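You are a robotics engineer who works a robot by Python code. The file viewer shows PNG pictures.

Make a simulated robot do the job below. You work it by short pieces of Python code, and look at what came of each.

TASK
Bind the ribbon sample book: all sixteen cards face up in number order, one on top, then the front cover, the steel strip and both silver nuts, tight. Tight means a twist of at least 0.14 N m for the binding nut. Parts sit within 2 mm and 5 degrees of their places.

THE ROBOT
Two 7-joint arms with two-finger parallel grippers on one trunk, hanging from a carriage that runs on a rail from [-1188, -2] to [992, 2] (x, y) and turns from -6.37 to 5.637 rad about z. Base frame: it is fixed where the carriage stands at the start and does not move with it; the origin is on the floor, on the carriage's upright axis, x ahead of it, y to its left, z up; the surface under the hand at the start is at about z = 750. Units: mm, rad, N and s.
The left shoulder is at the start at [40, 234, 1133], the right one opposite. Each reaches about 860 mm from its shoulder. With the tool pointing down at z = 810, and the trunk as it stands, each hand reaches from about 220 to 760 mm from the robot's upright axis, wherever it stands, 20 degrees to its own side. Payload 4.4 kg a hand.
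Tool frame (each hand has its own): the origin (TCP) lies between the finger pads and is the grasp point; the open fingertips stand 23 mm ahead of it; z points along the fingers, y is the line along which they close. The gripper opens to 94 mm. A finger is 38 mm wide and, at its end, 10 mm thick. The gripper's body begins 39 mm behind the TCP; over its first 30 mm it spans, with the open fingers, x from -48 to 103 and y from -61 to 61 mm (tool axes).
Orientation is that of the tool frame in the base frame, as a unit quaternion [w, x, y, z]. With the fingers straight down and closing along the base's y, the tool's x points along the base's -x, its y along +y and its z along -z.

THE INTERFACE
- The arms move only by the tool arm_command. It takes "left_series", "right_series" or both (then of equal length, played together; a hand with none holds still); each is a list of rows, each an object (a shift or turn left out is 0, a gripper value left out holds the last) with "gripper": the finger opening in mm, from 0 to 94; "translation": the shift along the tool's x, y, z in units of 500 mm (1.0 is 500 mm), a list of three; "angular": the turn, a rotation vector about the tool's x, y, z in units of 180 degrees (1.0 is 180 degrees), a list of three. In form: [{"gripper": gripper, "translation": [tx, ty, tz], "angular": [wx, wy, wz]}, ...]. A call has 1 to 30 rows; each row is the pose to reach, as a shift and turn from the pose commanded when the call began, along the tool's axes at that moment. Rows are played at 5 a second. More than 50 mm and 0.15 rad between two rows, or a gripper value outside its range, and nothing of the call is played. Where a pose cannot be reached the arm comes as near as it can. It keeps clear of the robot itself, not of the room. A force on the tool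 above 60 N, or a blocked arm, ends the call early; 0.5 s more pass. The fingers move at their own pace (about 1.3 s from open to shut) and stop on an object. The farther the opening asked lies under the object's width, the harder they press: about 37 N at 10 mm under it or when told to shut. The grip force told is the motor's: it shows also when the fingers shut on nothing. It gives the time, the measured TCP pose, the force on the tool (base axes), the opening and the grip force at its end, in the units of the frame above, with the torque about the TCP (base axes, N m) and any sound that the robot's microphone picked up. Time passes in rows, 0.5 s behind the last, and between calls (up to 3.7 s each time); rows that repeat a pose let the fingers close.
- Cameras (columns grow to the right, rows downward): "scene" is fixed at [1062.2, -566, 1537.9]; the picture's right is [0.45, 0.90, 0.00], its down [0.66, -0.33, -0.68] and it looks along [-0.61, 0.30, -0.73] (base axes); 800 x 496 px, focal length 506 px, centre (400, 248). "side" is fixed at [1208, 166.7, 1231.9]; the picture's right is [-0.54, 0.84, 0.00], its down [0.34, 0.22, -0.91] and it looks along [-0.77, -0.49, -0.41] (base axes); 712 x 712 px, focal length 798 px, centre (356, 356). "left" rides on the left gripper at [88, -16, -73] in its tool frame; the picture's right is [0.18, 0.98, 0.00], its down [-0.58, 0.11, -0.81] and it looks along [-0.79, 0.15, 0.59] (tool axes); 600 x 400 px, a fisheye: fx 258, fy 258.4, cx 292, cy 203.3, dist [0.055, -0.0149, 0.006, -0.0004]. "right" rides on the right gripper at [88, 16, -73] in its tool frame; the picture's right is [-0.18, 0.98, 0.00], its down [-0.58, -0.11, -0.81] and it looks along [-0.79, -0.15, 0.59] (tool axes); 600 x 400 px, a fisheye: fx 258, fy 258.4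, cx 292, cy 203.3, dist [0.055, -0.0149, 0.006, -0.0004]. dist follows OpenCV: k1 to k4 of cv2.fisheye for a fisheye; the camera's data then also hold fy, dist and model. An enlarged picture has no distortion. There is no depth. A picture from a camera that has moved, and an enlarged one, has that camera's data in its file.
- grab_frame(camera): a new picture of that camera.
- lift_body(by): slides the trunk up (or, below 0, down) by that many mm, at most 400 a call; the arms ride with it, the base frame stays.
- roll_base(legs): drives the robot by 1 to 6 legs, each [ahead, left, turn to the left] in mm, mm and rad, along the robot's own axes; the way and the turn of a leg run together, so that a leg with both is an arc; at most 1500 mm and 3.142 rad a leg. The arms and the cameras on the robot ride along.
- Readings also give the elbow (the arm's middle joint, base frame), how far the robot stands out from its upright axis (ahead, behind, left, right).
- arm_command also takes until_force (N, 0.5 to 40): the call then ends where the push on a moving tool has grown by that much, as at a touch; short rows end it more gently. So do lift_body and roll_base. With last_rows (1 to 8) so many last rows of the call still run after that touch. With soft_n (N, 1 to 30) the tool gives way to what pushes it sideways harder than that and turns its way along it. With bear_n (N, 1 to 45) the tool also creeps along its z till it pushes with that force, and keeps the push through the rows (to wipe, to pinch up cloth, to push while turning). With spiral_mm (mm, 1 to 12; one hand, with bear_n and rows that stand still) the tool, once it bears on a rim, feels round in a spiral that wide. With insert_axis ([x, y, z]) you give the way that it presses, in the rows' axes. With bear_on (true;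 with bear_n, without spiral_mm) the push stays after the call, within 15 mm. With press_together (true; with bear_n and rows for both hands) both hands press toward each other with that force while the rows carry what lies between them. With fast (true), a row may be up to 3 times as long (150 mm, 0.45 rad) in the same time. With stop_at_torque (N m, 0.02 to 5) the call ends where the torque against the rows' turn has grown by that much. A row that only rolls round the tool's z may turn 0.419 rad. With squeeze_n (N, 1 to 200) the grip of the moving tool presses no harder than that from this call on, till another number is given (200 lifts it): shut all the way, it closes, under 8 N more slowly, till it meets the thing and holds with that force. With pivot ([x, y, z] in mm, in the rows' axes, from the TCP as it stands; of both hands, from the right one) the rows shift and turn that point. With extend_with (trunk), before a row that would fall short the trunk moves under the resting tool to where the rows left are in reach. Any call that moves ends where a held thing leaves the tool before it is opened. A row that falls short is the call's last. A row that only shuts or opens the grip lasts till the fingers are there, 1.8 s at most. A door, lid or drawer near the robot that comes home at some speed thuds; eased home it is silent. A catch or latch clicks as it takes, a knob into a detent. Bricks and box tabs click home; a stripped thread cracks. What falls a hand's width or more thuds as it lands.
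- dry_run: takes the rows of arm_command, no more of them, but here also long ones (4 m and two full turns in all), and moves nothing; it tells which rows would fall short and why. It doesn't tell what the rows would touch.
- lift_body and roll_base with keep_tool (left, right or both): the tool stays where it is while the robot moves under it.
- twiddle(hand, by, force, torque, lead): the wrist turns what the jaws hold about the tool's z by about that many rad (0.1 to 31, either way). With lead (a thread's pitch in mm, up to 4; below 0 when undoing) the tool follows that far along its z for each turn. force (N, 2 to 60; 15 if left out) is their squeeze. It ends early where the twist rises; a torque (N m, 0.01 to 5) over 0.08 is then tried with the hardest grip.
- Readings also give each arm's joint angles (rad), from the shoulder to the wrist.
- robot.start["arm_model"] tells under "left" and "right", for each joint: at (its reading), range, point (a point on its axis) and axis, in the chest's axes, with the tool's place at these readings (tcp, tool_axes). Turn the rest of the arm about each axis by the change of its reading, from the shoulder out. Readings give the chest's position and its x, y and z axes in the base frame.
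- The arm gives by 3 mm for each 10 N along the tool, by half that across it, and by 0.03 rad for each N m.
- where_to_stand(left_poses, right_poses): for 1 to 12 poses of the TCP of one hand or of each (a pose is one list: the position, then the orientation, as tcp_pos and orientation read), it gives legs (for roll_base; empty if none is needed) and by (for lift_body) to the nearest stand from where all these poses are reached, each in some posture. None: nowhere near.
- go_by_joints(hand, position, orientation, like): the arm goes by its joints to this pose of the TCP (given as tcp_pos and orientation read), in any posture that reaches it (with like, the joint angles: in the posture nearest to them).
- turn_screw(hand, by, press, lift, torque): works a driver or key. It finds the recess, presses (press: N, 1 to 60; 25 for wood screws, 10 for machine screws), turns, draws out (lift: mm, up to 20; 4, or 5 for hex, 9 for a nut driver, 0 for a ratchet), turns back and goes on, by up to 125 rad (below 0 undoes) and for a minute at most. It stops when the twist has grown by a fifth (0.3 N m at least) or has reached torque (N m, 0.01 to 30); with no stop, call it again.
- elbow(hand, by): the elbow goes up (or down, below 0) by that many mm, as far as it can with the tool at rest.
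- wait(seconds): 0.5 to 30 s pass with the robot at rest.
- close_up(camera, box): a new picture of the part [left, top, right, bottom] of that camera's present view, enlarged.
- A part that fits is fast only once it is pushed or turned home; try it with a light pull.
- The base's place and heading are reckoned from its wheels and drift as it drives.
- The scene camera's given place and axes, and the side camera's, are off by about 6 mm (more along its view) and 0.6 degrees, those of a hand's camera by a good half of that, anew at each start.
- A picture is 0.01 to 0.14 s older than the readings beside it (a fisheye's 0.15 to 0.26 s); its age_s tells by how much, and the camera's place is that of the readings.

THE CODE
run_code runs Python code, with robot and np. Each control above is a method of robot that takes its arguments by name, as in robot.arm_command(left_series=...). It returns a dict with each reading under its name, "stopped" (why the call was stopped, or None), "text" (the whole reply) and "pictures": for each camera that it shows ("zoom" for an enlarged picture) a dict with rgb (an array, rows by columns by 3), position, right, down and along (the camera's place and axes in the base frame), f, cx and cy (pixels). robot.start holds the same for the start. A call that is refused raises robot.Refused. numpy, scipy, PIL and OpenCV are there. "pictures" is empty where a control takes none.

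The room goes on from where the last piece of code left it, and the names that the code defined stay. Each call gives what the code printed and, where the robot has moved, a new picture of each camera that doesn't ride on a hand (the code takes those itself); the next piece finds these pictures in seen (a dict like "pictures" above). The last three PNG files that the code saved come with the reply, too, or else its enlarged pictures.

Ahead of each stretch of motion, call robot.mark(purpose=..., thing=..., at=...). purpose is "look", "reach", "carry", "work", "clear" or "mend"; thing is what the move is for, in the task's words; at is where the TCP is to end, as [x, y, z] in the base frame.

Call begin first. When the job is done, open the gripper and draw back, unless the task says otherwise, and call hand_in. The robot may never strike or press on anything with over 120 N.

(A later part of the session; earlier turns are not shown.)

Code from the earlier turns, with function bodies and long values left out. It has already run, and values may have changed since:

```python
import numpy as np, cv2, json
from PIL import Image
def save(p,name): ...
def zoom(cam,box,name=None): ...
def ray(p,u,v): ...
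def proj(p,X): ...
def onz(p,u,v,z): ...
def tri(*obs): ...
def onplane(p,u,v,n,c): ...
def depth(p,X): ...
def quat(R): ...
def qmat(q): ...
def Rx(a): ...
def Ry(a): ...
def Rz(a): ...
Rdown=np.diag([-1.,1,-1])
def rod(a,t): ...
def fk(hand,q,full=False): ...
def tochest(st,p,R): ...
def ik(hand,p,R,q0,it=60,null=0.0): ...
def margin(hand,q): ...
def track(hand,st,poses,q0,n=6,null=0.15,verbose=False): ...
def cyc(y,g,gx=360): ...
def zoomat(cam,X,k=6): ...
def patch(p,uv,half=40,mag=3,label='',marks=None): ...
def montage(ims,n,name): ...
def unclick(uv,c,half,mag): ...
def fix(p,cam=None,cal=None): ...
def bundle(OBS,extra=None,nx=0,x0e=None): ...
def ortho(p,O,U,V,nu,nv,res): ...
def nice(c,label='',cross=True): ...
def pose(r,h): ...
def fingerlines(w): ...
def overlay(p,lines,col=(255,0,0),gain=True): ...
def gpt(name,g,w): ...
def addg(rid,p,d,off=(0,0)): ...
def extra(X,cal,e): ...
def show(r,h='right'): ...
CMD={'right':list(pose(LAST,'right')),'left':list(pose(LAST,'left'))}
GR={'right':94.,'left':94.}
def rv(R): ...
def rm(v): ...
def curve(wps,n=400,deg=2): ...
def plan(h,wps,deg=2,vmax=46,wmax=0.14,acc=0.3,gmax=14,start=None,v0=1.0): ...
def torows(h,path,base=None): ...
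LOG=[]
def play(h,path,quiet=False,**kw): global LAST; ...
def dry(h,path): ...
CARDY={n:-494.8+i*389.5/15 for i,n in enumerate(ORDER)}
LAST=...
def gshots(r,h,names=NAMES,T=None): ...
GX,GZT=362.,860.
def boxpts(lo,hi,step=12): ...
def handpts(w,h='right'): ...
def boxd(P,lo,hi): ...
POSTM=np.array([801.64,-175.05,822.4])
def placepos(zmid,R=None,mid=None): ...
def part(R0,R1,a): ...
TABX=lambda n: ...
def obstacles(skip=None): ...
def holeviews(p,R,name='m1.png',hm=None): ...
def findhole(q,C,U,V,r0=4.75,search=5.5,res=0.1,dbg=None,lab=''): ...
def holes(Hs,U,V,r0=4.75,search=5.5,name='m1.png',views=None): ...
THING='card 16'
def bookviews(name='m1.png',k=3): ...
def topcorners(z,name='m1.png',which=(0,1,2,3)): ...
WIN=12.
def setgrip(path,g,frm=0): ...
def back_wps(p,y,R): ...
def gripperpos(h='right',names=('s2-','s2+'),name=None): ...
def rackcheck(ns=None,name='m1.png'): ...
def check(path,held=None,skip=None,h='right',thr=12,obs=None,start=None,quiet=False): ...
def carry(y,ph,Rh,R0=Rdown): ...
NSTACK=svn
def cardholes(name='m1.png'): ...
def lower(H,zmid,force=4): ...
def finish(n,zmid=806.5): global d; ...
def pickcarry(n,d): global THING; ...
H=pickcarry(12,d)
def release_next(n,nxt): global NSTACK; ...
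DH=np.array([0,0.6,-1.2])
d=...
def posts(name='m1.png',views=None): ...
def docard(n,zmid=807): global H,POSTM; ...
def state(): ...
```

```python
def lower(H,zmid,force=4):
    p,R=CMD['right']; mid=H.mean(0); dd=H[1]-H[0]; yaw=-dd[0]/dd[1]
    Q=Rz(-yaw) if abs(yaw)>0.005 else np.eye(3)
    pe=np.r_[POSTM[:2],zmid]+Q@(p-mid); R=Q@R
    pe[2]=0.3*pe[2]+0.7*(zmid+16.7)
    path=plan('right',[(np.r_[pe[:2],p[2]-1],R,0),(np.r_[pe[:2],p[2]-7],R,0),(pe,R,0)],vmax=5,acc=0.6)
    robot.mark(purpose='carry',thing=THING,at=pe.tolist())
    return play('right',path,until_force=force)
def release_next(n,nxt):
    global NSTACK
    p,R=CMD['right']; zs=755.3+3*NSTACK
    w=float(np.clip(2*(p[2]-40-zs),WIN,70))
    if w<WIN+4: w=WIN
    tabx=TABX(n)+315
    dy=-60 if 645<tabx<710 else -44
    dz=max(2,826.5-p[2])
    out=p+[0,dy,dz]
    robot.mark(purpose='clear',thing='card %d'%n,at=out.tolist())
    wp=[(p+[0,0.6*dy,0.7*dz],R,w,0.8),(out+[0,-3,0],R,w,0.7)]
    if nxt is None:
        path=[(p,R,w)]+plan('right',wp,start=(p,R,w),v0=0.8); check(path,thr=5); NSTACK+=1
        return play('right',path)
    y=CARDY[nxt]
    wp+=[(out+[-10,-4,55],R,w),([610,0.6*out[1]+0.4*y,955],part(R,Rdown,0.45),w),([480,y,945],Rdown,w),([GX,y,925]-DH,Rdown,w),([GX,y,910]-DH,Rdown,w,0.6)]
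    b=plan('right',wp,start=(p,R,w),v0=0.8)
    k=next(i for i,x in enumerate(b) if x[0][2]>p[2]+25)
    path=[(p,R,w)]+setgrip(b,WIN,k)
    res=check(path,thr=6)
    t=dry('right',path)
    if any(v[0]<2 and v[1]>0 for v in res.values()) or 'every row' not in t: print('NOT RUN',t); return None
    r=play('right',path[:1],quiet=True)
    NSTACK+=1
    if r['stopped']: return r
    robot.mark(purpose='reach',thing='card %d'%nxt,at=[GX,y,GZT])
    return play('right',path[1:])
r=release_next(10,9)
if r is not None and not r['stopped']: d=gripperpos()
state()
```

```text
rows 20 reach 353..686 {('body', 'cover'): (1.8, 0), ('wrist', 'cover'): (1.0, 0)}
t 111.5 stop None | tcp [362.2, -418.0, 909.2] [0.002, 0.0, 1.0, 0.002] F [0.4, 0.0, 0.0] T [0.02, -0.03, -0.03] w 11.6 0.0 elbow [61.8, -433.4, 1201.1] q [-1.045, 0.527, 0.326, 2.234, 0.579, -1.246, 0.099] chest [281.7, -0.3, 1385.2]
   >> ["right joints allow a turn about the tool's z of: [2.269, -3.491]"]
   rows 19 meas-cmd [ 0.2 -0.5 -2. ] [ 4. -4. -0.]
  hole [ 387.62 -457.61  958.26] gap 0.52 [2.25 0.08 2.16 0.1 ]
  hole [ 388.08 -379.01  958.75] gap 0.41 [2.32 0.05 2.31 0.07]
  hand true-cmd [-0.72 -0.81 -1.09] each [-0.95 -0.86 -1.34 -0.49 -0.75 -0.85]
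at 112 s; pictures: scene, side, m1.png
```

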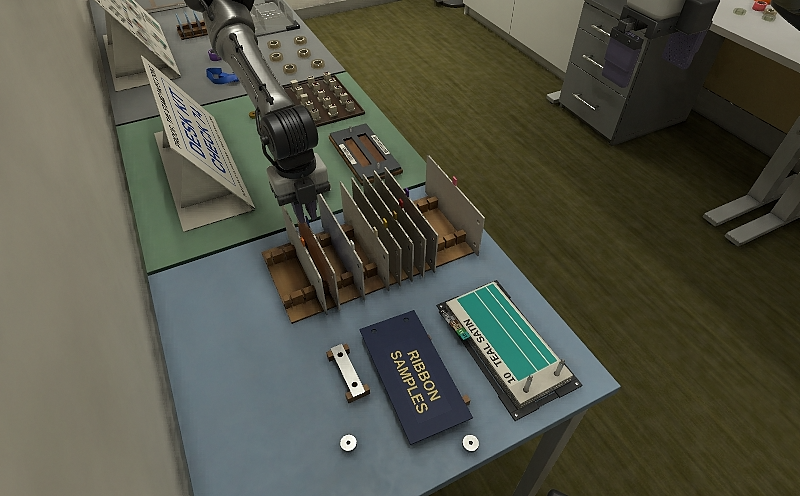

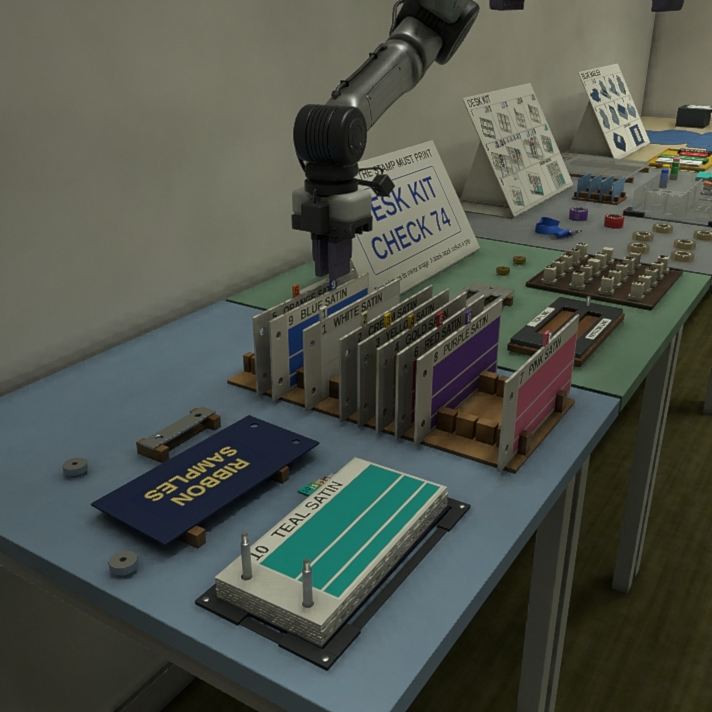

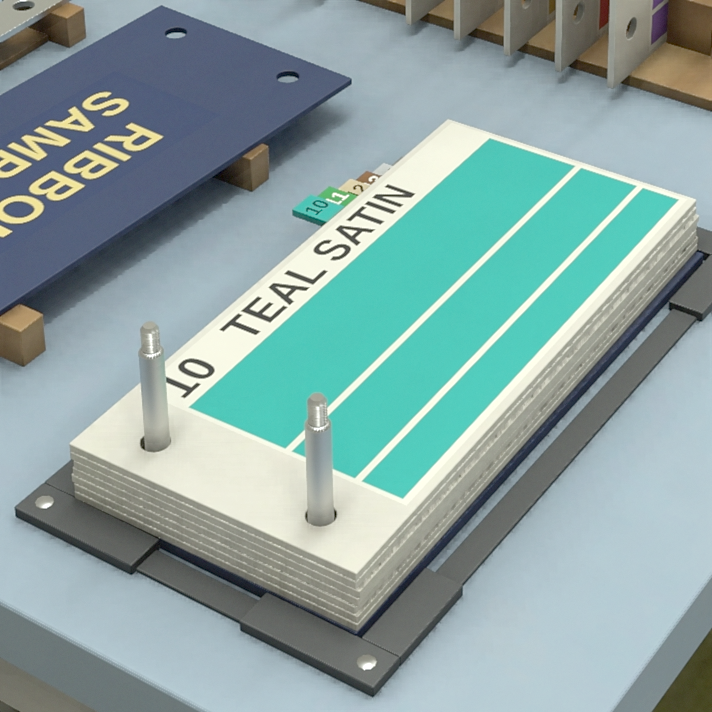

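```python
print(docard(9)); state()
```

```text
hole [ 802.64 -207.83  822.47] gap 0.12 [2.05 0.05 1.96 0.02]
  hole [ 802.51 -144.02  822.4 ] gap 0.07 [1.98 0.04 2.03 0.03]
  posts [ 802.58 -175.92  822.43] spacing 63.82 yaw mrad 2.0
  rows 21 reach 357..658 {('held', 'table'): (7.5, 0), ('held', 'post1'): (7.8, 20), ('held', 'post2'): (5.4, 20)}
  grip 2.7 37.2 [-0.7, -0.7, 0.3] [-0.05, -0.03, 0.03] [-0.001, -0.001, 1.0, -0.002]
  hole [ 387.82 -455.2   907.24] gap 0.19 [2.28 0.12 2.17 0.08]
  hole [ 388.06 -376.63  906.93] gap 0.27 [2.23 0.1  2.31 0.05]
  hand true-cmd [-0.92  0.18 -0.63] each [-1.04  0.14 -0.48 -0.8   0.21 -0.79]
  grip point error [-0.62  0.98  0.46]
t 118.1 stop None | tcp [677.8, -222.9, 847.9] [-0.041, 0.045, 0.72, 0.692] F [-0.5, 0.2, -1.1] T [0.01, 0.02, 0.02] w 2.7 37.4 elbow [408.3, -319.6, 1028.3] q [0.157, 0.227, 0.065, 0.916, 1.679, -1.737, -0.361] chest [281.0, 0.1, 1384.6]
   >> ["right joints allow a turn about the tool's z of: [3.316, -2.618]"]
   rows 21 meas-cmd [-0.05  0.13 -0.27] [-4.95 -0.57 -3.22]
  hole [ 803.14 -208.25  834.73] gap 0.21 [4.85 0.04 4.81 0.02]
  hole [ 803.39 -144.45  832.12] gap 0.22 [4.86 0.05 4.79 0.03]
  mid-post [ 0.51 -0.48] z 831.94 spacing 63.86 yaw mrad -3.9 pitch mrad -41.0 in tool [-126.08    0.78   47.17]
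t 119.8 stop None | tcp [677.5, -221.5, 823.6] [-0.041, 0.044, 0.72, 0.692] F [0.5, 0.6, -0.5] T [0.0, 0.02, 0.01] w 2.7 36.8 elbow [430.3, -316.7, 1032.5] q [0.216, 0.223, 0.049, 0.747, 1.658, -1.74, -0.476] chest [281.1, 0.1, 1384.6]
   >> ["right joints allow a turn about the tool's z of: [3.491, -2.443]"]
   rows 7 meas-cmd [0.15 1.05 0.04] [-4.86 -1.95 -1.78]
  rows 20 reach 303..686 {('body', 'cover'): (4.8, 0), ('wrist', 'cover'): (4.0, 0)}
t 124.9 stop None | tcp [358.3, -211.9, 911.5] [0.003, 0.0, 1.0, 0.0] F [1.0, 0.8, 0.0] T [0.01, -0.01, -0.04] w 11.5 0.0 elbow [109.1, -414.8, 1131.7] q [-0.784, 0.536, -0.447, 2.403, 0.019, -1.484, 0.682] chest [280.4, -0.0, 1385.1]
   >> ["right joints allow a turn about the tool's z of: [1.745, -5.236]"]
   rows 19 meas-cmd [-3.7  -2.13  0.3 ] [-0. -6. -0.]
  hole [ 386.62 -251.1   960.47] gap 0.25 [2.29 0.09 2.31 0.05]
  hole [ 386.57 -172.53  960.36] gap 0.07 [2.34 0.09 2.33 0.04]
  hand true-cmd [-1.97 -2.05  0.82] each [-1.95 -2.09  0.88 -2.   -2.    0.76]
True
at 125 s; pictures: scene, side, m1.png
```

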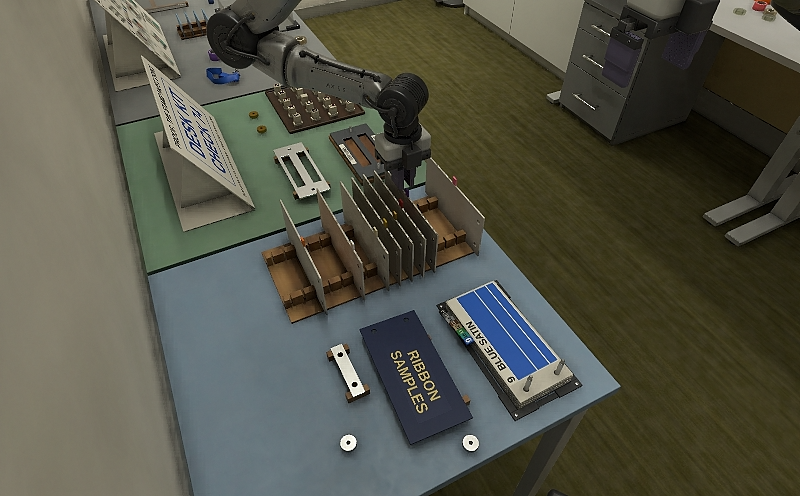

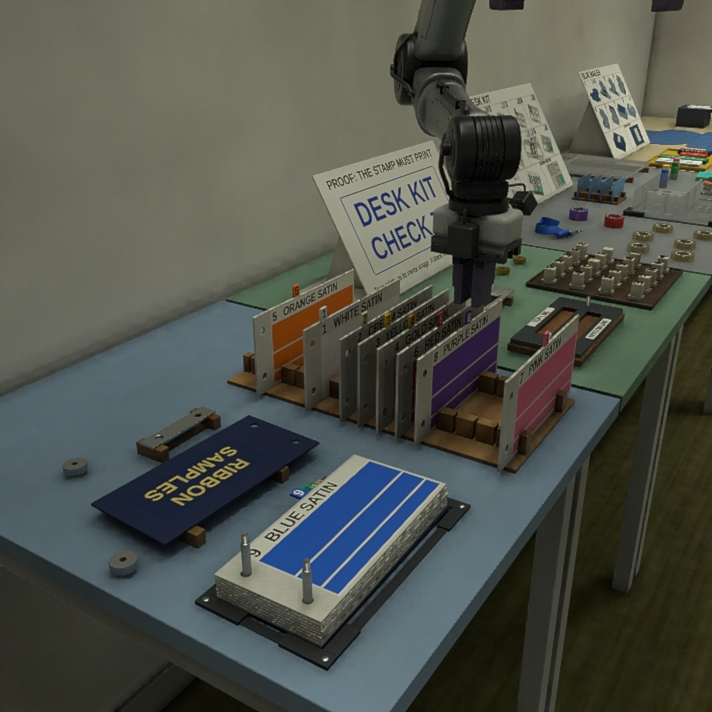

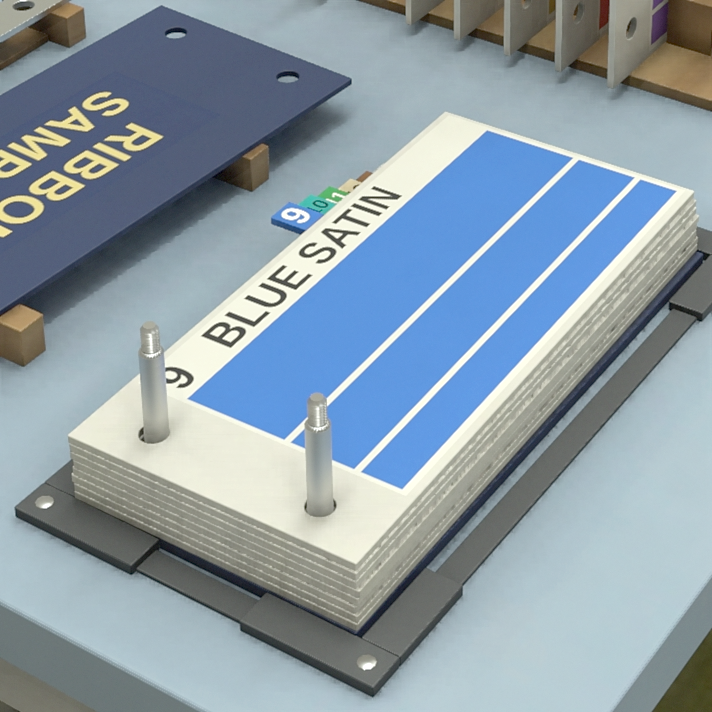

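```python
DH=np.array([0,0.2,-0.7])
def damp(d): return 0.55*d+0.45*DH
d=damp(d)
print(docard(8)); state()
```

```text
hole [ 802.58 -207.92  822.44] gap 0.13 [2.06 0.05 1.96 0.03]
  hole [ 802.52 -144.06  822.37] gap 0.06 [1.98 0.04 1.99 0.02]
  posts [ 802.55 -175.99  822.4 ] spacing 63.85 yaw mrad 0.9
  rows 21 reach 309..658 {('held', 'table'): (6.2, 0), ('held', 'post1'): (7.8, 20), ('held', 'post2'): (5.4, 20)}
  grip 2.9 36.8 [0.6, 0.0, 0.9] [-0.04, -0.03, -0.01] [0.002, 0.0, 1.0, -0.001]
  hole [ 388.75 -247.94  906.62] gap 0.13 [2.28 0.11 2.32 0.05]
  hole [ 388.62 -169.36  906.44] gap 0.09 [2.25 0.12 2.31 0.05]
  hand true-cmd [-0.29 -0.52  0.04] each [-0.23 -0.57  0.13 -0.36 -0.47 -0.05]
  grip point error [ 0.12  0.52 -0.1 ]
t 131.4 stop None | tcp [679.3, -222.0, 849.8] [-0.04, 0.043, 0.719, 0.692] F [-0.2, -0.4, -0.7] T [0.04, 0.01, 0.0] w 2.9 37.0 elbow [410.2, -326.3, 1031.8] q [0.161, 0.237, 0.042, 0.911, 1.702, -1.728, -0.367] chest [280.9, 0.4, 1383.6]
   >> ["right joints allow a turn about the tool's z of: [3.316, -2.618]"]
   rows 21 meas-cmd [0.74 0.54 1.74] [-3.48 -4.69 -1.82]
  hole [ 803.17 -208.58  835.67] gap 0.25 [4.84 0.03 4.82 0.03]
  hole [ 802.93 -144.81  833.04] gap 0.19 [4.86 0.05 4.79 0.02]
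  mid-post [ 0.32 -0.76] z 832.86 spacing 63.83 yaw mrad 3.8 pitch mrad -41.2 in tool [-125.03    1.67   46.3 ]
t 133.6 stop None | tcp [677.4, -221.1, 824.3] [-0.04, 0.043, 0.719, 0.692] F [2.3, 0.7, 0.1] T [0.01, -0.09, -0.02] w 2.9 37.4 elbow [432.3, -317.9, 1035.0] q [0.222, 0.23, 0.026, 0.731, 1.679, -1.731, -0.489] chest [281.2, 0.4, 1383.6]
   >> ["right joints allow a turn about the tool's z of: [3.491, -2.443]"]
   rows 7 meas-cmd [-0.84  0.69  1.05] [-3.48 -4.69 -1.82]
  rows 20 reach 328..686 {('body', 'cover'): (4.5, 0), ('wrist', 'cover'): (3.7, 0)}
t 139.3 stop None | tcp [361.1, -103.9, 908.1] [0.003, 0.001, 1.0, 0.002] F [-0.4, -0.4, 0.2] T [-0.03, 0.0, -0.02] w 11.9 0.0 elbow [154.0, -357.5, 1073.1] q [-0.553, 0.398, -0.824, 2.318, -0.166, -1.656, 0.873] chest [280.9, 0.3, 1383.5]
   >> ["right joints allow a turn about the tool's z of: [1.745, -5.585]"]
   rows 19 meas-cmd [-0.9  1.6 -2.6] [ 4. -6. -2.]
  hole [ 387.21 -144.7   957.37] gap 0.06 [2.32 0.1  2.32 0.04]
  hole [387.58 -66.09 957.56] gap 0.03 [2.34 0.08 2.3  0.05]
  hand true-cmd [-1.17  0.1  -1.63] each [-1.36  0.04 -1.73 -0.99  0.16 -1.53]
True
at 139 s; pictures: scene, side, m1.png
```

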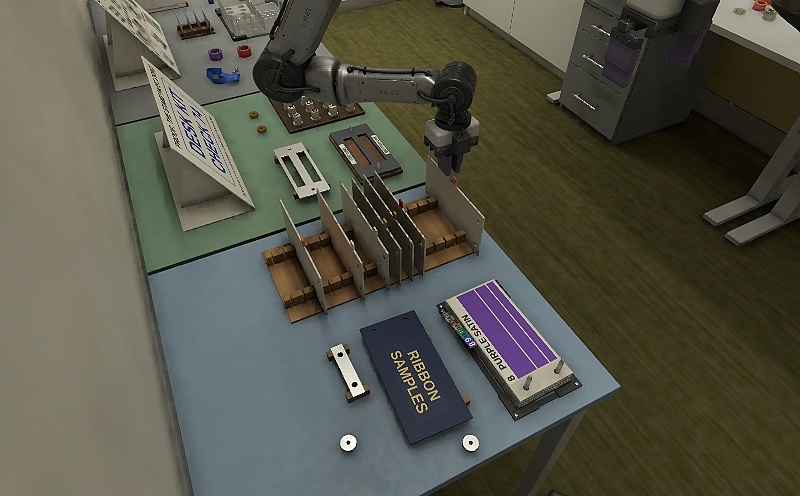

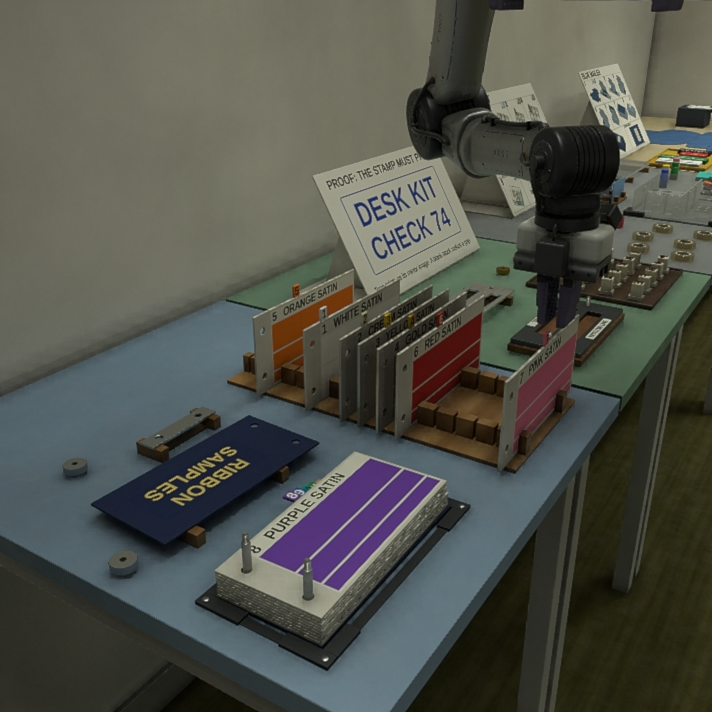

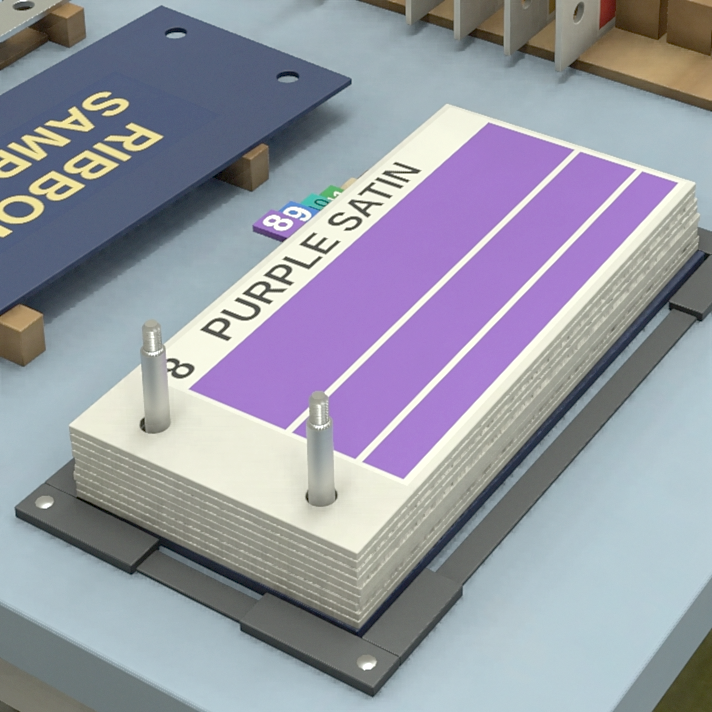

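```python
d=damp(d)
print(docard(7)); state()
```

```text
hole [ 801.58 -208.    822.46] gap 0.16 [2.08 0.03 1.96 0.02]
  hole [ 801.55 -144.17  822.32] gap 0.02 [1.96 0.05 1.99 0.03]
  posts [ 801.57 -176.09  822.39] spacing 63.83 yaw mrad 0.4
  rows 21 reach 333..657 {('held', 'table'): (7.6, 0), ('held', 'post1'): (7.7, 20), ('held', 'post2'): (5.4, 20)}
  grip 2.8 36.9 [0.4, -1.6, 0.7] [-0.1, -0.03, 0.03] [0.001, 0.001, 1.0, -0.002]
  hole [ 389.62 -144.15  909.03] gap 0.16 [2.32 0.09 2.32 0.05]
  hole [389.99 -65.56 908.79] gap 0.05 [2.33 0.11 2.32 0.05]
  hand true-cmd [0.96 0.59 1.07] each [0.78 0.54 1.19 1.14 0.64 0.95]
  grip point error [1.24 0.44 2.29]
t 145.9 stop None | tcp [676.9, -223.7, 850.2] [-0.042, 0.044, 0.718, 0.693] F [0.6, 0.3, -1.6] T [0.0, -0.01, 0.03] w 2.7 37.0 elbow [408.3, -348.1, 1032.8] q [0.155, 0.309, -0.106, 0.92, 1.852, -1.653, -0.377] chest [280.9, 0.4, 1383.2]
   >> ["right joints allow a turn about the tool's z of: [3.491, -2.618]"]
   rows 21 meas-cmd [-1.79  1.33  2.2 ] [-0.57 -0.44 -0.66]
  hole [ 800.21 -208.59  835.43] gap 0.16 [4.84 0.03 4.81 0.02]
  hole [ 800.17 -144.81  833.01] gap 0.13 [4.87 0.05 4.8  0.03]
  mid-post [-1.56 -0.67] z 832.74 spacing 63.83 yaw mrad 0.7 pitch mrad -37.9 in tool [-122.07    1.31   48.78]
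t 147.8 stop stopped in row 7 (right hand): the force on the tool changed by as much as was asked; the commanded pose now lies on the row's line, as far along as the tool got | tcp [680.9, -223.9, 830.3] [-0.042, 0.039, 0.716, 0.696] F [-0.7, -0.4, 0.1] T [0.06, -0.07, 0.01] w 2.7 37.2 elbow [434.7, -336.3, 1039.7] q [0.229, 0.288, -0.124, 0.742, 1.833, -1.688, -0.487] chest [280.9, 0.4, 1383.1]
   >> ["right joints allow a turn about the tool's z of: [3.491, -2.443]", "stopped in row 7 (right hand): the force on the tool changed by as much as was asked; the commanded pose now lies on the row's line, as far along as the tool got"]
False
at 148 s; pictures: scene, side, m1.png
```

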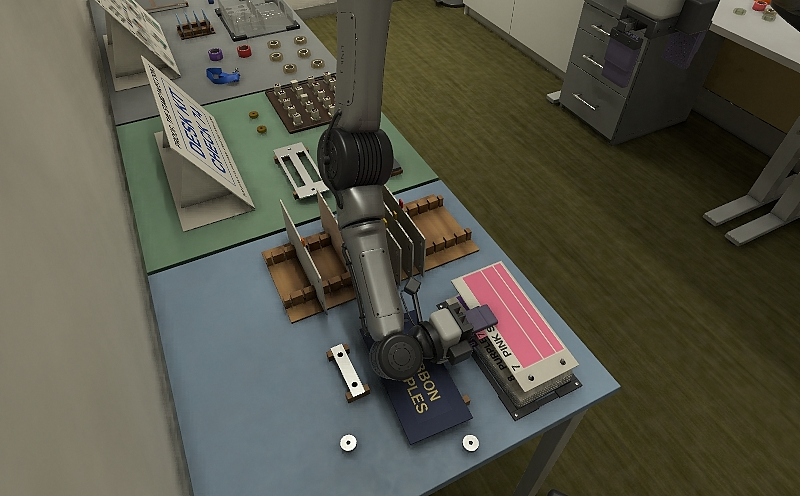

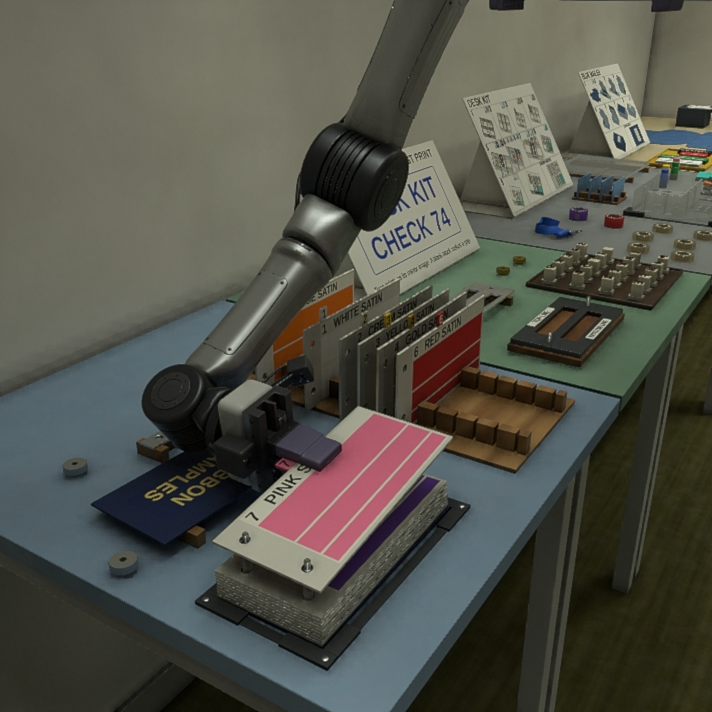

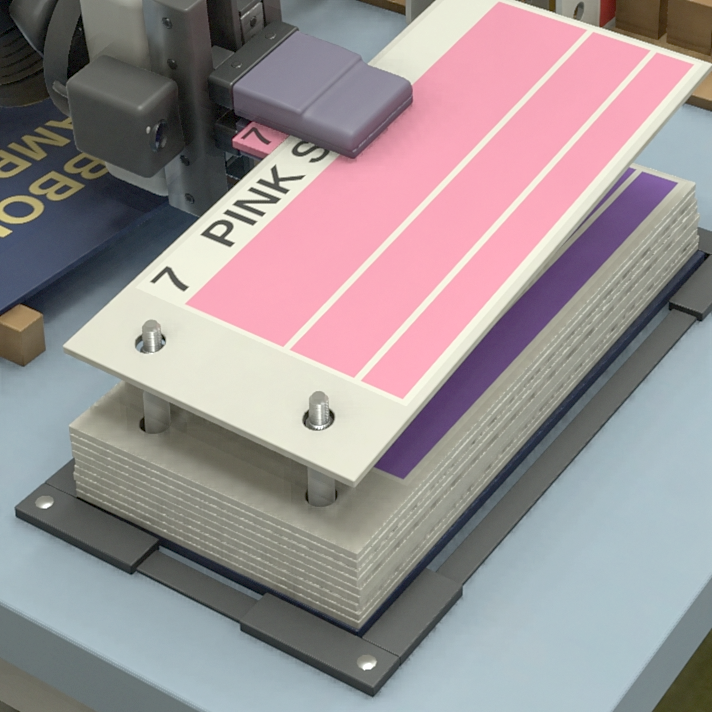

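```python
pprev,Rprev=LOG[-1][1],LOG[-1][2]
pe=np.r_[POSTM[:2],807]+(pprev-H.mean(0)); print(pe)
CMD['right']=[np.r_[pe[:2],829.8],Rprev.copy()]
p,R=CMD['right']; Hs=[p+R@(np.array([-122.07,1.31,48.78])+[0,1.5,s*32]) for s in(-1,1)]
H2=holes(Hs,R[:,0],R[:,2],search=2.5,name='m1.png')
P=posts('m2.png'); print((H2-1.5*R[:,1]-P))
```

```text
[ 680.25 -224.36  822.27]
  hole [ 803.44 -207.16  816.64] gap 0.21 [4.92 0.07 4.78 0.09]
  hole [ 803.   -143.31  815.05] gap 0.10 [4.91 0.09 4.8  0.03]
  hole [ 801.62 -207.96  822.46] gap 0.19 [2.08 0.05 1.96 0.03]
  hole [ 801.59 -144.11  822.34] gap 0.11 [1.99 0.05 1.96 0.03]
  posts [ 801.61 -176.04  822.4 ] spacing 63.85 yaw mrad 0.4
[[ 1.63  0.75 -7.31]
 [ 1.23  0.75 -8.78]]
at 148 s; pictures: m1.png, m2.png
```

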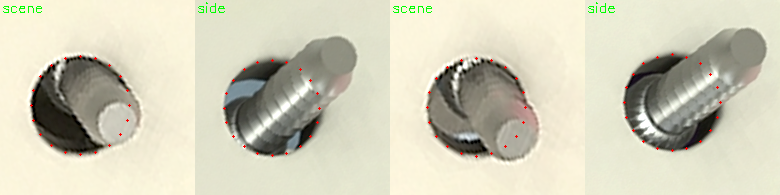

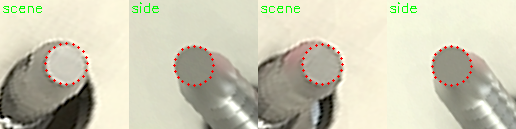

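```python
for h,pc,Rc,pm,Rm_,r in LOG:
    if pc[0]>600:
        pf,Rf=fk(h,r['right_joint angles']); C=np.array(r['chest axes']).T
        print('%.1f'%r['clock'],pc,'fk-cmd',C@pf+r['chest position']-pc,'meas-cmd',pm-pc,rv(C@Rf@Rc.T)*1000)
p,R=CMD['right']; mid=(H2-1.5*R[:,1]).mean(0)
Q=Rz(-0.004)
pe=np.r_[P.mean(0)[:2],807.3]+Q@(p-mid); R=Q@R; print(pe)
path=[(np.r_[pe[:2],p[2]+0.5],R,0.),(np.r_[pe[:2],p[2]-1.5],R,0.),(np.r_[pe[:2],p[2]-4.5],R,0.),(pe,R,0.)]
robot.mark(purpose='carry',thing='card 7',at=pe.tolist())
r=play('right',path,until_force=4); state()
```

```text
20.4 [ 677.57 -223.99  848.95] fk-cmd [0.78 0.83 0.22] meas-cmd [0.83 0.09 0.15] [-5.64 -2.65 -1.66]
22.2 [ 678.5  -221.06  823.93] fk-cmd [1.34 0.79 0.61] meas-cmd [-0.5   0.76  1.17] [-6.27 -3.27 -1.55]
23.5 [ 678.5  -221.06  823.93] fk-cmd [ 1.07  1.5  -0.36] meas-cmd [1.2  1.26 0.87] [-0.3  -5.38 -2.11]
25.0 [ 666.5  -263.06  824.93] fk-cmd [ 2.07 -0.24  0.14] meas-cmd [ 1.4   0.26 -1.03] [ 0.93 -6.89 -2.8 ]
35.2 [ 678.29 -221.29  847.97] fk-cmd [ 0.79  1.03 -1.47] meas-cmd [ 1.31  0.09 -1.17] [-0.31 -4.82 -2.28]
36.9 [ 677.17 -221.44  824.07] fk-cmd [-0.74 -0.49 -1.59] meas-cmd [-0.47  0.44 -0.87] [-2.11 -2.68 -4.33]
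38.3 [ 677.17 -221.44  824.07] fk-cmd [-0.63  0.   -1.29] meas-cmd [-0.27  0.44 -1.07] [-2.73 -4.2  -2.03]
49.4 [ 677.82 -221.28  848.23] fk-cmd [2.16 1.2  0.38] meas-cmd [2.18 1.78 0.17] [-3.   -1.14 -4.95]
51.3 [ 673.52 -222.26  823.03] fk-cmd [ 0.9  -0.56  0.82] meas-cmd [ 1.08 -0.34  0.27] [-4.02 -2.57 -2.75]
52.7 [ 673.52 -222.26  823.03] fk-cmd [ 0.6  -0.74 -0.28] meas-cmd [ 1.28 -0.54 -0.23] [ 0.26 -3.96 -3.  ]
63.4 [ 676.8  -221.48  848.16] fk-cmd [-0.73  2.63  1.75] meas-cmd [-1.3   1.28  0.84] [-5.33 -4.27 -1.62]
65.5 [ 681.55 -222.04  822.43] fk-cmd [-0.2   2.18 -0.06] meas-cmd [ 1.05 -0.06 -1.23] [-5.19 -2.57 -0.67]
66.9 [ 681.55 -222.04  822.43] fk-cmd [ 0.53  1.33 -0.34] meas-cmd [ 1.55 -0.26 -1.53] [ 2.23  1.04 -3.43]
77.9 [ 677.32 -220.97  848.07] fk-cmd [0.91 1.74 1.03] meas-cmd [0.58 1.77 0.13] [-6.01 -3.63 -2.  ]
79.6 [ 677.85 -221.23  823.19] fk-cmd [0.16 2.   0.55] meas-cmd [ 0.15 -0.57 -0.39] [-4.3  -2.5  -2.75]
80.6 [ 677.85 -221.23  823.19] fk-cmd [0.14 1.39 0.29] meas-cmd [ 0.25 -0.47 -0.49] [ 0.51 -5.94 -2.33]
91.1 [ 676.72 -222.75  848.2 ] fk-cmd [-1.11 -0.83  0.55] meas-cmd [-1.22  0.35 -0.7 ] [-1.33 -2.62 -2.43]
93.0 [ 678.61 -221.79  823.91] fk-cmd [ 0.52 -0.06  1.91] meas-cmd [-0.21 -1.11  0.99] [-1.65 -4.68  0.47]
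94.0 [ 678.61 -221.79  823.91] fk-cmd [0.83 0.17 2.3 ] meas-cmd [-0.21 -1.11  0.99] [-1.88 -6.8   1.04]
104.5 [ 678.05 -223.38  848.15] fk-cmd [ 0.08 -0.75  3.89] meas-cmd [-0.65 -0.72  3.45] [ 1.71 -0.6  -1.4 ]
106.5 [ 678.01 -221.82  820.53] fk-cmd [0.06 0.14 0.93] meas-cmd [-0.51  0.32 -0.13] [ 2.03 -0.79 -3.01]
107.3 [ 678.01 -221.82  820.53] fk-cmd [0.71 0.19 1.2 ] meas-cmd [-0.41  0.32 -0.13] [ 0.7  -2.8  -4.22]
118.1 [ 677.85 -223.03  848.17] fk-cmd [1.36 0.18 0.86] meas-cmd [-0.05  0.13 -0.27] [-5.59 -0.27 -0.96]
119.8 [ 677.35 -222.55  823.56] fk-cmd [1.28 0.   1.59] meas-cmd [0.15 1.05 0.04] [-4.86 -2.01 -2.43]
120.6 [ 677.35 -222.55  823.56] fk-cmd [1.18 0.17 0.76] meas-cmd [ 0.35  1.05 -0.46] [ 2.04 -5.64 -2.01]
131.4 [ 678.56 -222.54  848.06] fk-cmd [1.88 0.05 0.68] meas-cmd [0.74 0.54 1.74] [-2.67 -4.59  0.32]
133.6 [ 678.24 -221.79  823.25] fk-cmd [ 1.09 -0.24 -0.55] meas-cmd [-0.84  0.69  1.05] [-3.31 -4.91 -3.95]
135.2 [ 678.24 -221.79  823.25] fk-cmd [ 0.26  0.7  -1.43] meas-cmd [-0.74  0.89  0.75] [-4.17 -2.87 -1.31]
145.9 [ 678.69 -225.03  848.  ] fk-cmd [-0.59  0.03  0.9 ] meas-cmd [-1.79  1.33  2.2 ] [-0.34 -0.49 -2.98]
[ 678.62 -224.62  822.74]
t 149.0 stop None | tcp [679.3, -225.0, 822.5] [-0.039, 0.044, 0.718, 0.693] F [1.4, 0.5, -0.1] T [-0.04, 0.03, -0.01] w 2.7 37.0 elbow [433.1, -334.5, 1040.7] q [0.236, 0.284, -0.124, 0.71, 1.824, -1.681, -0.508] chest [280.9, 0.4, 1383.1]
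   >> ["right joints allow a turn about the tool's z of: [3.491, -2.443]"]
   rows 4 meas-cmd [ 0.68 -0.38 -0.24] [-0.84 -4.74 -0.82]
at 149 s; pictures: scene, side, m1.png
```

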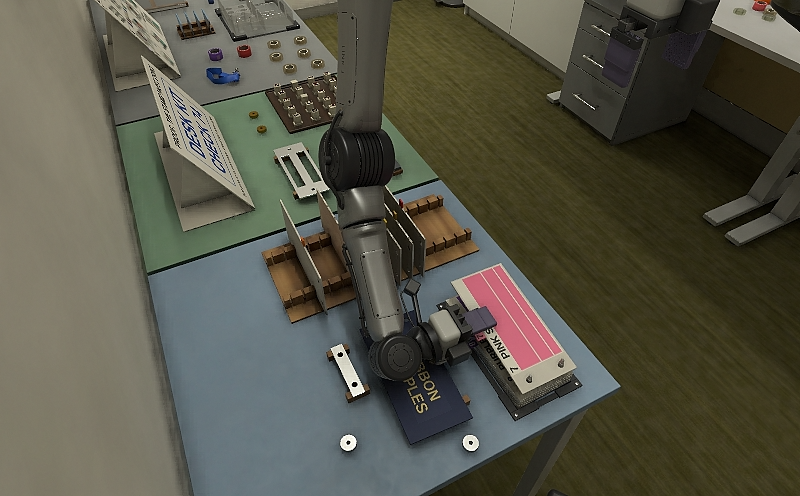

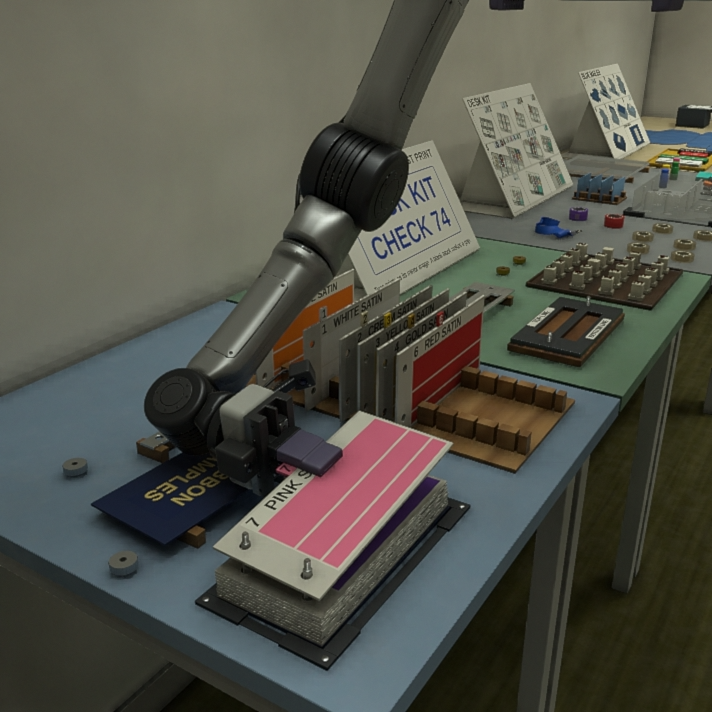

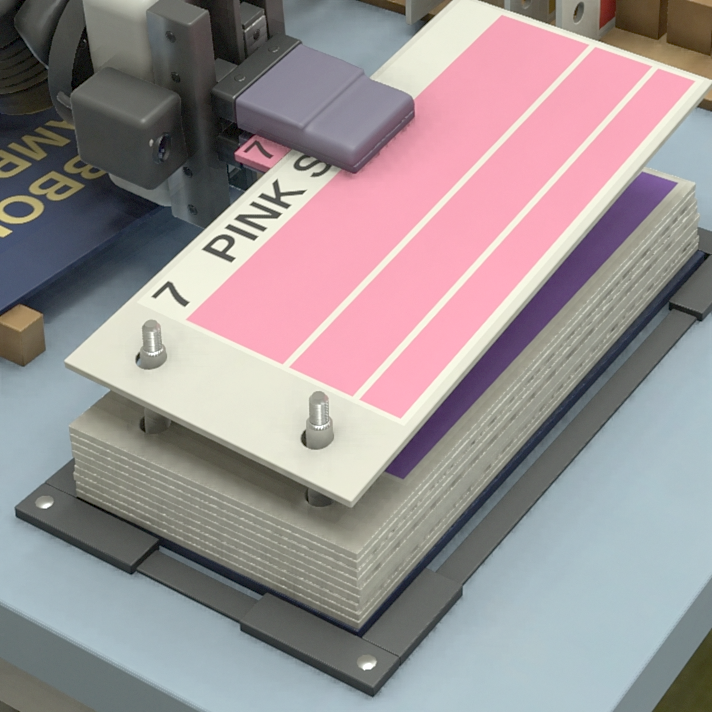

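```python
def play(h,path,quiet=False,**kw):
    global LAST
    for k in range(0,len(path),30):
        part_=path[k:k+30]; base=(CMD[h][0].copy(),CMD[h][1].copy(),GR[h])
        r=robot.arm_command(**{h+'_series':torows(h,part_)},**kw); LAST=r
        p,R=pose(r,h)
        if r['stopped']:
            if 'row\'s line' in r['stopped']:
                seq=[base]+list(part_); best=None
                for a,b in zip(seq[:-1],seq[1:]):
                    v=b[0]-a[0]; t=np.clip((p-a[0])@v/max(v@v,1e-9),0,1); c=a[0]+t*v; e=np.linalg.norm(c-p)
                    if best is None or e<best[0]: best=(e,c,part(a[1],b[1],t),b[2])
                CMD[h]=[best[1],best[2]]; GR[h]=best[3]
            else: CMD[h]=[p,R]
            show(r,h); return r
        CMD[h]=[part_[-1][0].copy(),part_[-1][1].copy()]; GR[h]=part_[-1][2]
        LOG.append((h,CMD[h][0],CMD[h][1],p,R,r))
        if not quiet: show(r,h); print('   rows',len(part_),'meas-cmd',p-CMD[h][0],rv(R@CMD[h][1].T)*1000)
    return r
def lower(H,zmid,force=4):
    p,R=CMD['right']; mid=H.mean(0); dd=H[1]-H[0]; yaw=-dd[0]/dd[1]
    Q=Rz(-yaw) if abs(yaw)>0.005 else np.eye(3)
    off=mid[:2]-POSTM[:2]; keep=np.clip(0.3*off,-0.6,0.6)
    pe=np.r_[POSTM[:2]+keep,zmid]+Q@(p-mid); R=Q@R
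    pe[2]=0.3*pe[2]+0.7*(zmid+16.7)
    path=plan('right',[(np.r_[pe[:2],p[2]-1],R,0),(np.r_[pe[:2],p[2]-7],R,0),(pe,R,0)],vmax=5,acc=0.6)
    robot.mark(purpose='carry',thing=THING,at=pe.tolist())
    return play('right',path,until_force=force)
HMID=np.array([-124.9,0.6,46.8])
r=release_next(7,6)
if r is not None and not r['stopped']: d=gripperpos()
state()
```

```text
rows 20 reach 302..687 {('body', 'cover'): (4.0, 1), ('wrist', 'cover'): (3.2, 0)}
t 153.9 stop None | tcp [360.9, -235.4, 910.8] [0.002, 0.003, 1.0, -0.001] F [0.2, -0.7, 0.2] T [-0.01, -0.02, -0.02] w 11.6 0.1 elbow [145.8, -468.7, 1152.8] q [-0.733, 0.723, -0.513, 2.402, 0.096, -1.426, 0.848] chest [280.9, 0.5, 1384.0]
   >> ["right joints allow a turn about the tool's z of: [2.269, -5.061]"]
   rows 19 meas-cmd [-1.1  -0.07  0.1 ] [-2. -4. -6.]
  hole [ 387.95 -276.16  959.27] gap 0.19 [2.28 0.1  2.32 0.04]
  hole [ 388.42 -197.59  958.94] gap 0.11 [2.31 0.08 2.3  0.05]
  hand true-cmd [-0.38 -1.54  0.01] each [-0.62 -1.58  0.18 -0.15 -1.5  -0.16]
at 154 s; pictures: scene, side, m1.png
```

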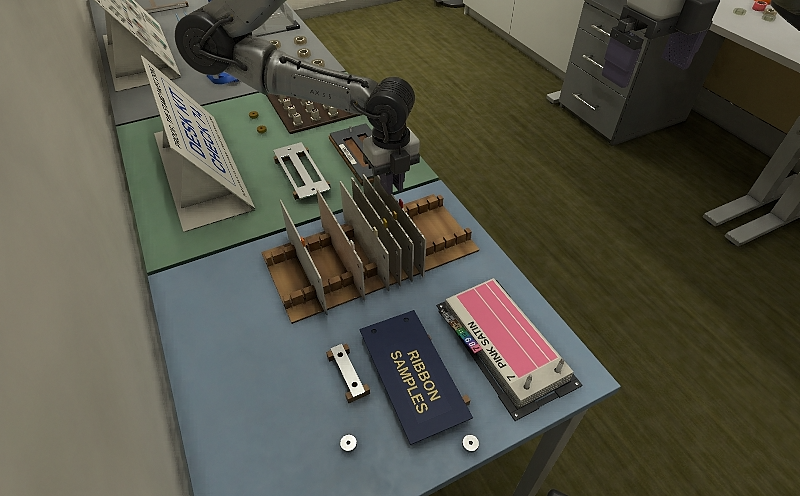

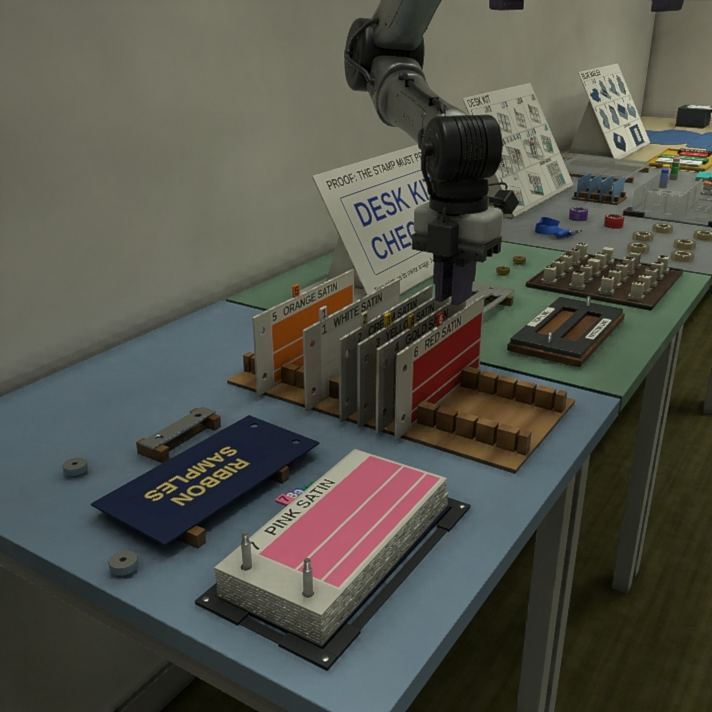

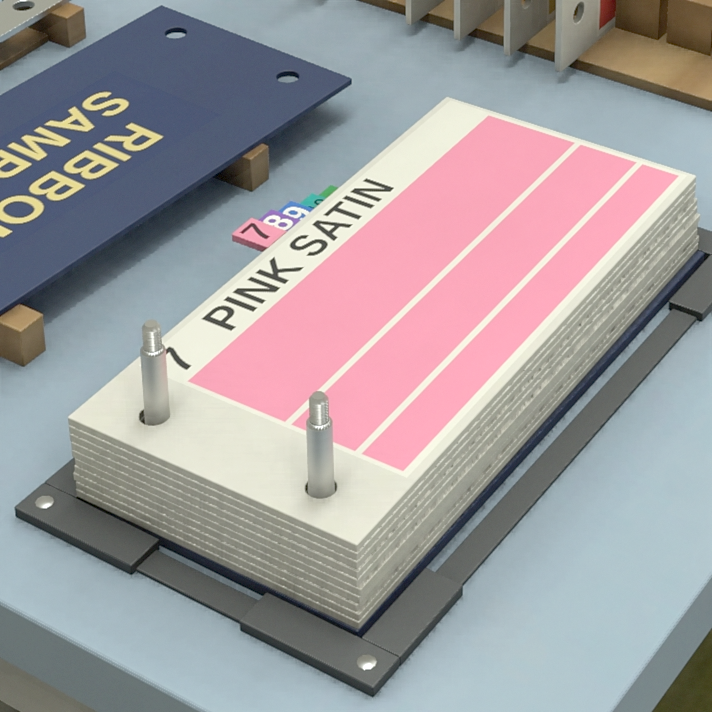

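```python
d=damp(d)
print(docard(6)); state()
```

```text
hole [ 801.63 -207.98  822.47] gap 0.21 [2.08 0.05 1.97 0.02]
  hole [ 801.6  -144.12  822.36] gap 0.11 [2.   0.04 1.95 0.02]
  posts [ 801.62 -176.05  822.42] spacing 63.86 yaw mrad 0.5
  rows 21 reach 307..658 {('held', 'table'): (6.7, 0), ('held', 'post2'): (5.1, 20), ('held', 'post1'): (7.5, 20)}
  grip 2.3 36.6 [1.1, -0.3, 0.2] [0.0, -0.02, 0.06] [0.002, 0.003, 1.0, 0.0]
  hole [ 388.88 -274.29  907.5 ] gap 0.18 [2.35 0.07 2.32 0.05]
  hole [ 389.25 -195.74  907.24] gap 0.13 [2.23 0.16 2.31 0.03]
  hand true-cmd [ 0.35 -0.64  0.43] each [ 0.16 -0.67  0.56  0.53 -0.61  0.31]
  grip point error [0.5  0.12 0.74]
t 160.3 stop None | tcp [680.8, -222.8, 849.8] [-0.042, 0.042, 0.719, 0.692] F [0.8, -0.1, -0.9] T [0.03, 0.01, -0.04] w 2.4 36.8 elbow [409.2, -337.9, 1037.2] q [0.164, 0.293, -0.086, 0.913, 1.82, -1.665, -0.375] chest [280.4, 0.6, 1381.8]
   >> ["right joints allow a turn about the tool's z of: [3.491, -2.618]"]
   rows 21 meas-cmd [2.73 0.26 2.08] [-3.22 -3.21  2.39]
  hole [ 803.77 -206.83  835.33] gap 0.10 [4.83 0.02 4.83 0.02]
  hole [ 803.4  -143.04  832.77] gap 0.06 [4.86 0.04 4.8  0.02]
  mid-post [1.78 1.06] z 832.56 spacing 63.84 yaw mrad 5.8 pitch mrad -40.1 in tool [-126.04    1.91   48.57]
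t 162.0 stop None | tcp [676.7, -221.7, 822.6] [-0.038, 0.044, 0.719, 0.692] F [1.5, -0.6, 0.4] T [-0.03, -0.07, -0.08] w 2.4 37.3 elbow [427.5, -330.5, 1037.3] q [0.213, 0.276, -0.094, 0.749, 1.801, -1.677, -0.49] chest [280.7, 0.5, 1381.8]
   >> ["right joints allow a turn about the tool's z of: [3.491, -2.443]"]
   rows 7 meas-cmd [ 0.16  1.37 -0.64] [-3.76 -6.17 -0.23]
  rows 20 reach 368..681 {('body', 'cover'): (4.5, 0), ('wrist', 'cover'): (3.7, 0)}
t 167.7 stop None | tcp [361.9, -443.2, 910.6] [0.002, 0.001, 1.0, 0.001] F [-0.9, 0.1, -0.3] T [0.01, 0.0, 0.04] w 12.4 0.3 elbow [61.6, -440.9, 1206.2] q [-1.061, 0.545, 0.384, 2.192, 0.642, -1.222, 0.047] chest [280.6, 0.5, 1384.4]
   >> ["right joints allow a turn about the tool's z of: [2.618, -3.316]"]
   rows 19 meas-cmd [-0.1  -0.13 -0.1 ] [ 2. -4. -2.]
  hole [ 386.59 -482.54  958.56] gap 0.40 [2.31 0.09 2.16 0.06]
  hole [ 386.85 -403.99  958.91] gap 0.51 [2.24 0.09 2.3  0.06]
  hand true-cmd [-1.85 -0.2  -0.36] each [-1.98 -0.23 -0.54 -1.72 -0.17 -0.18]
True
at 168 s; pictures: scene, side, m1.png
```

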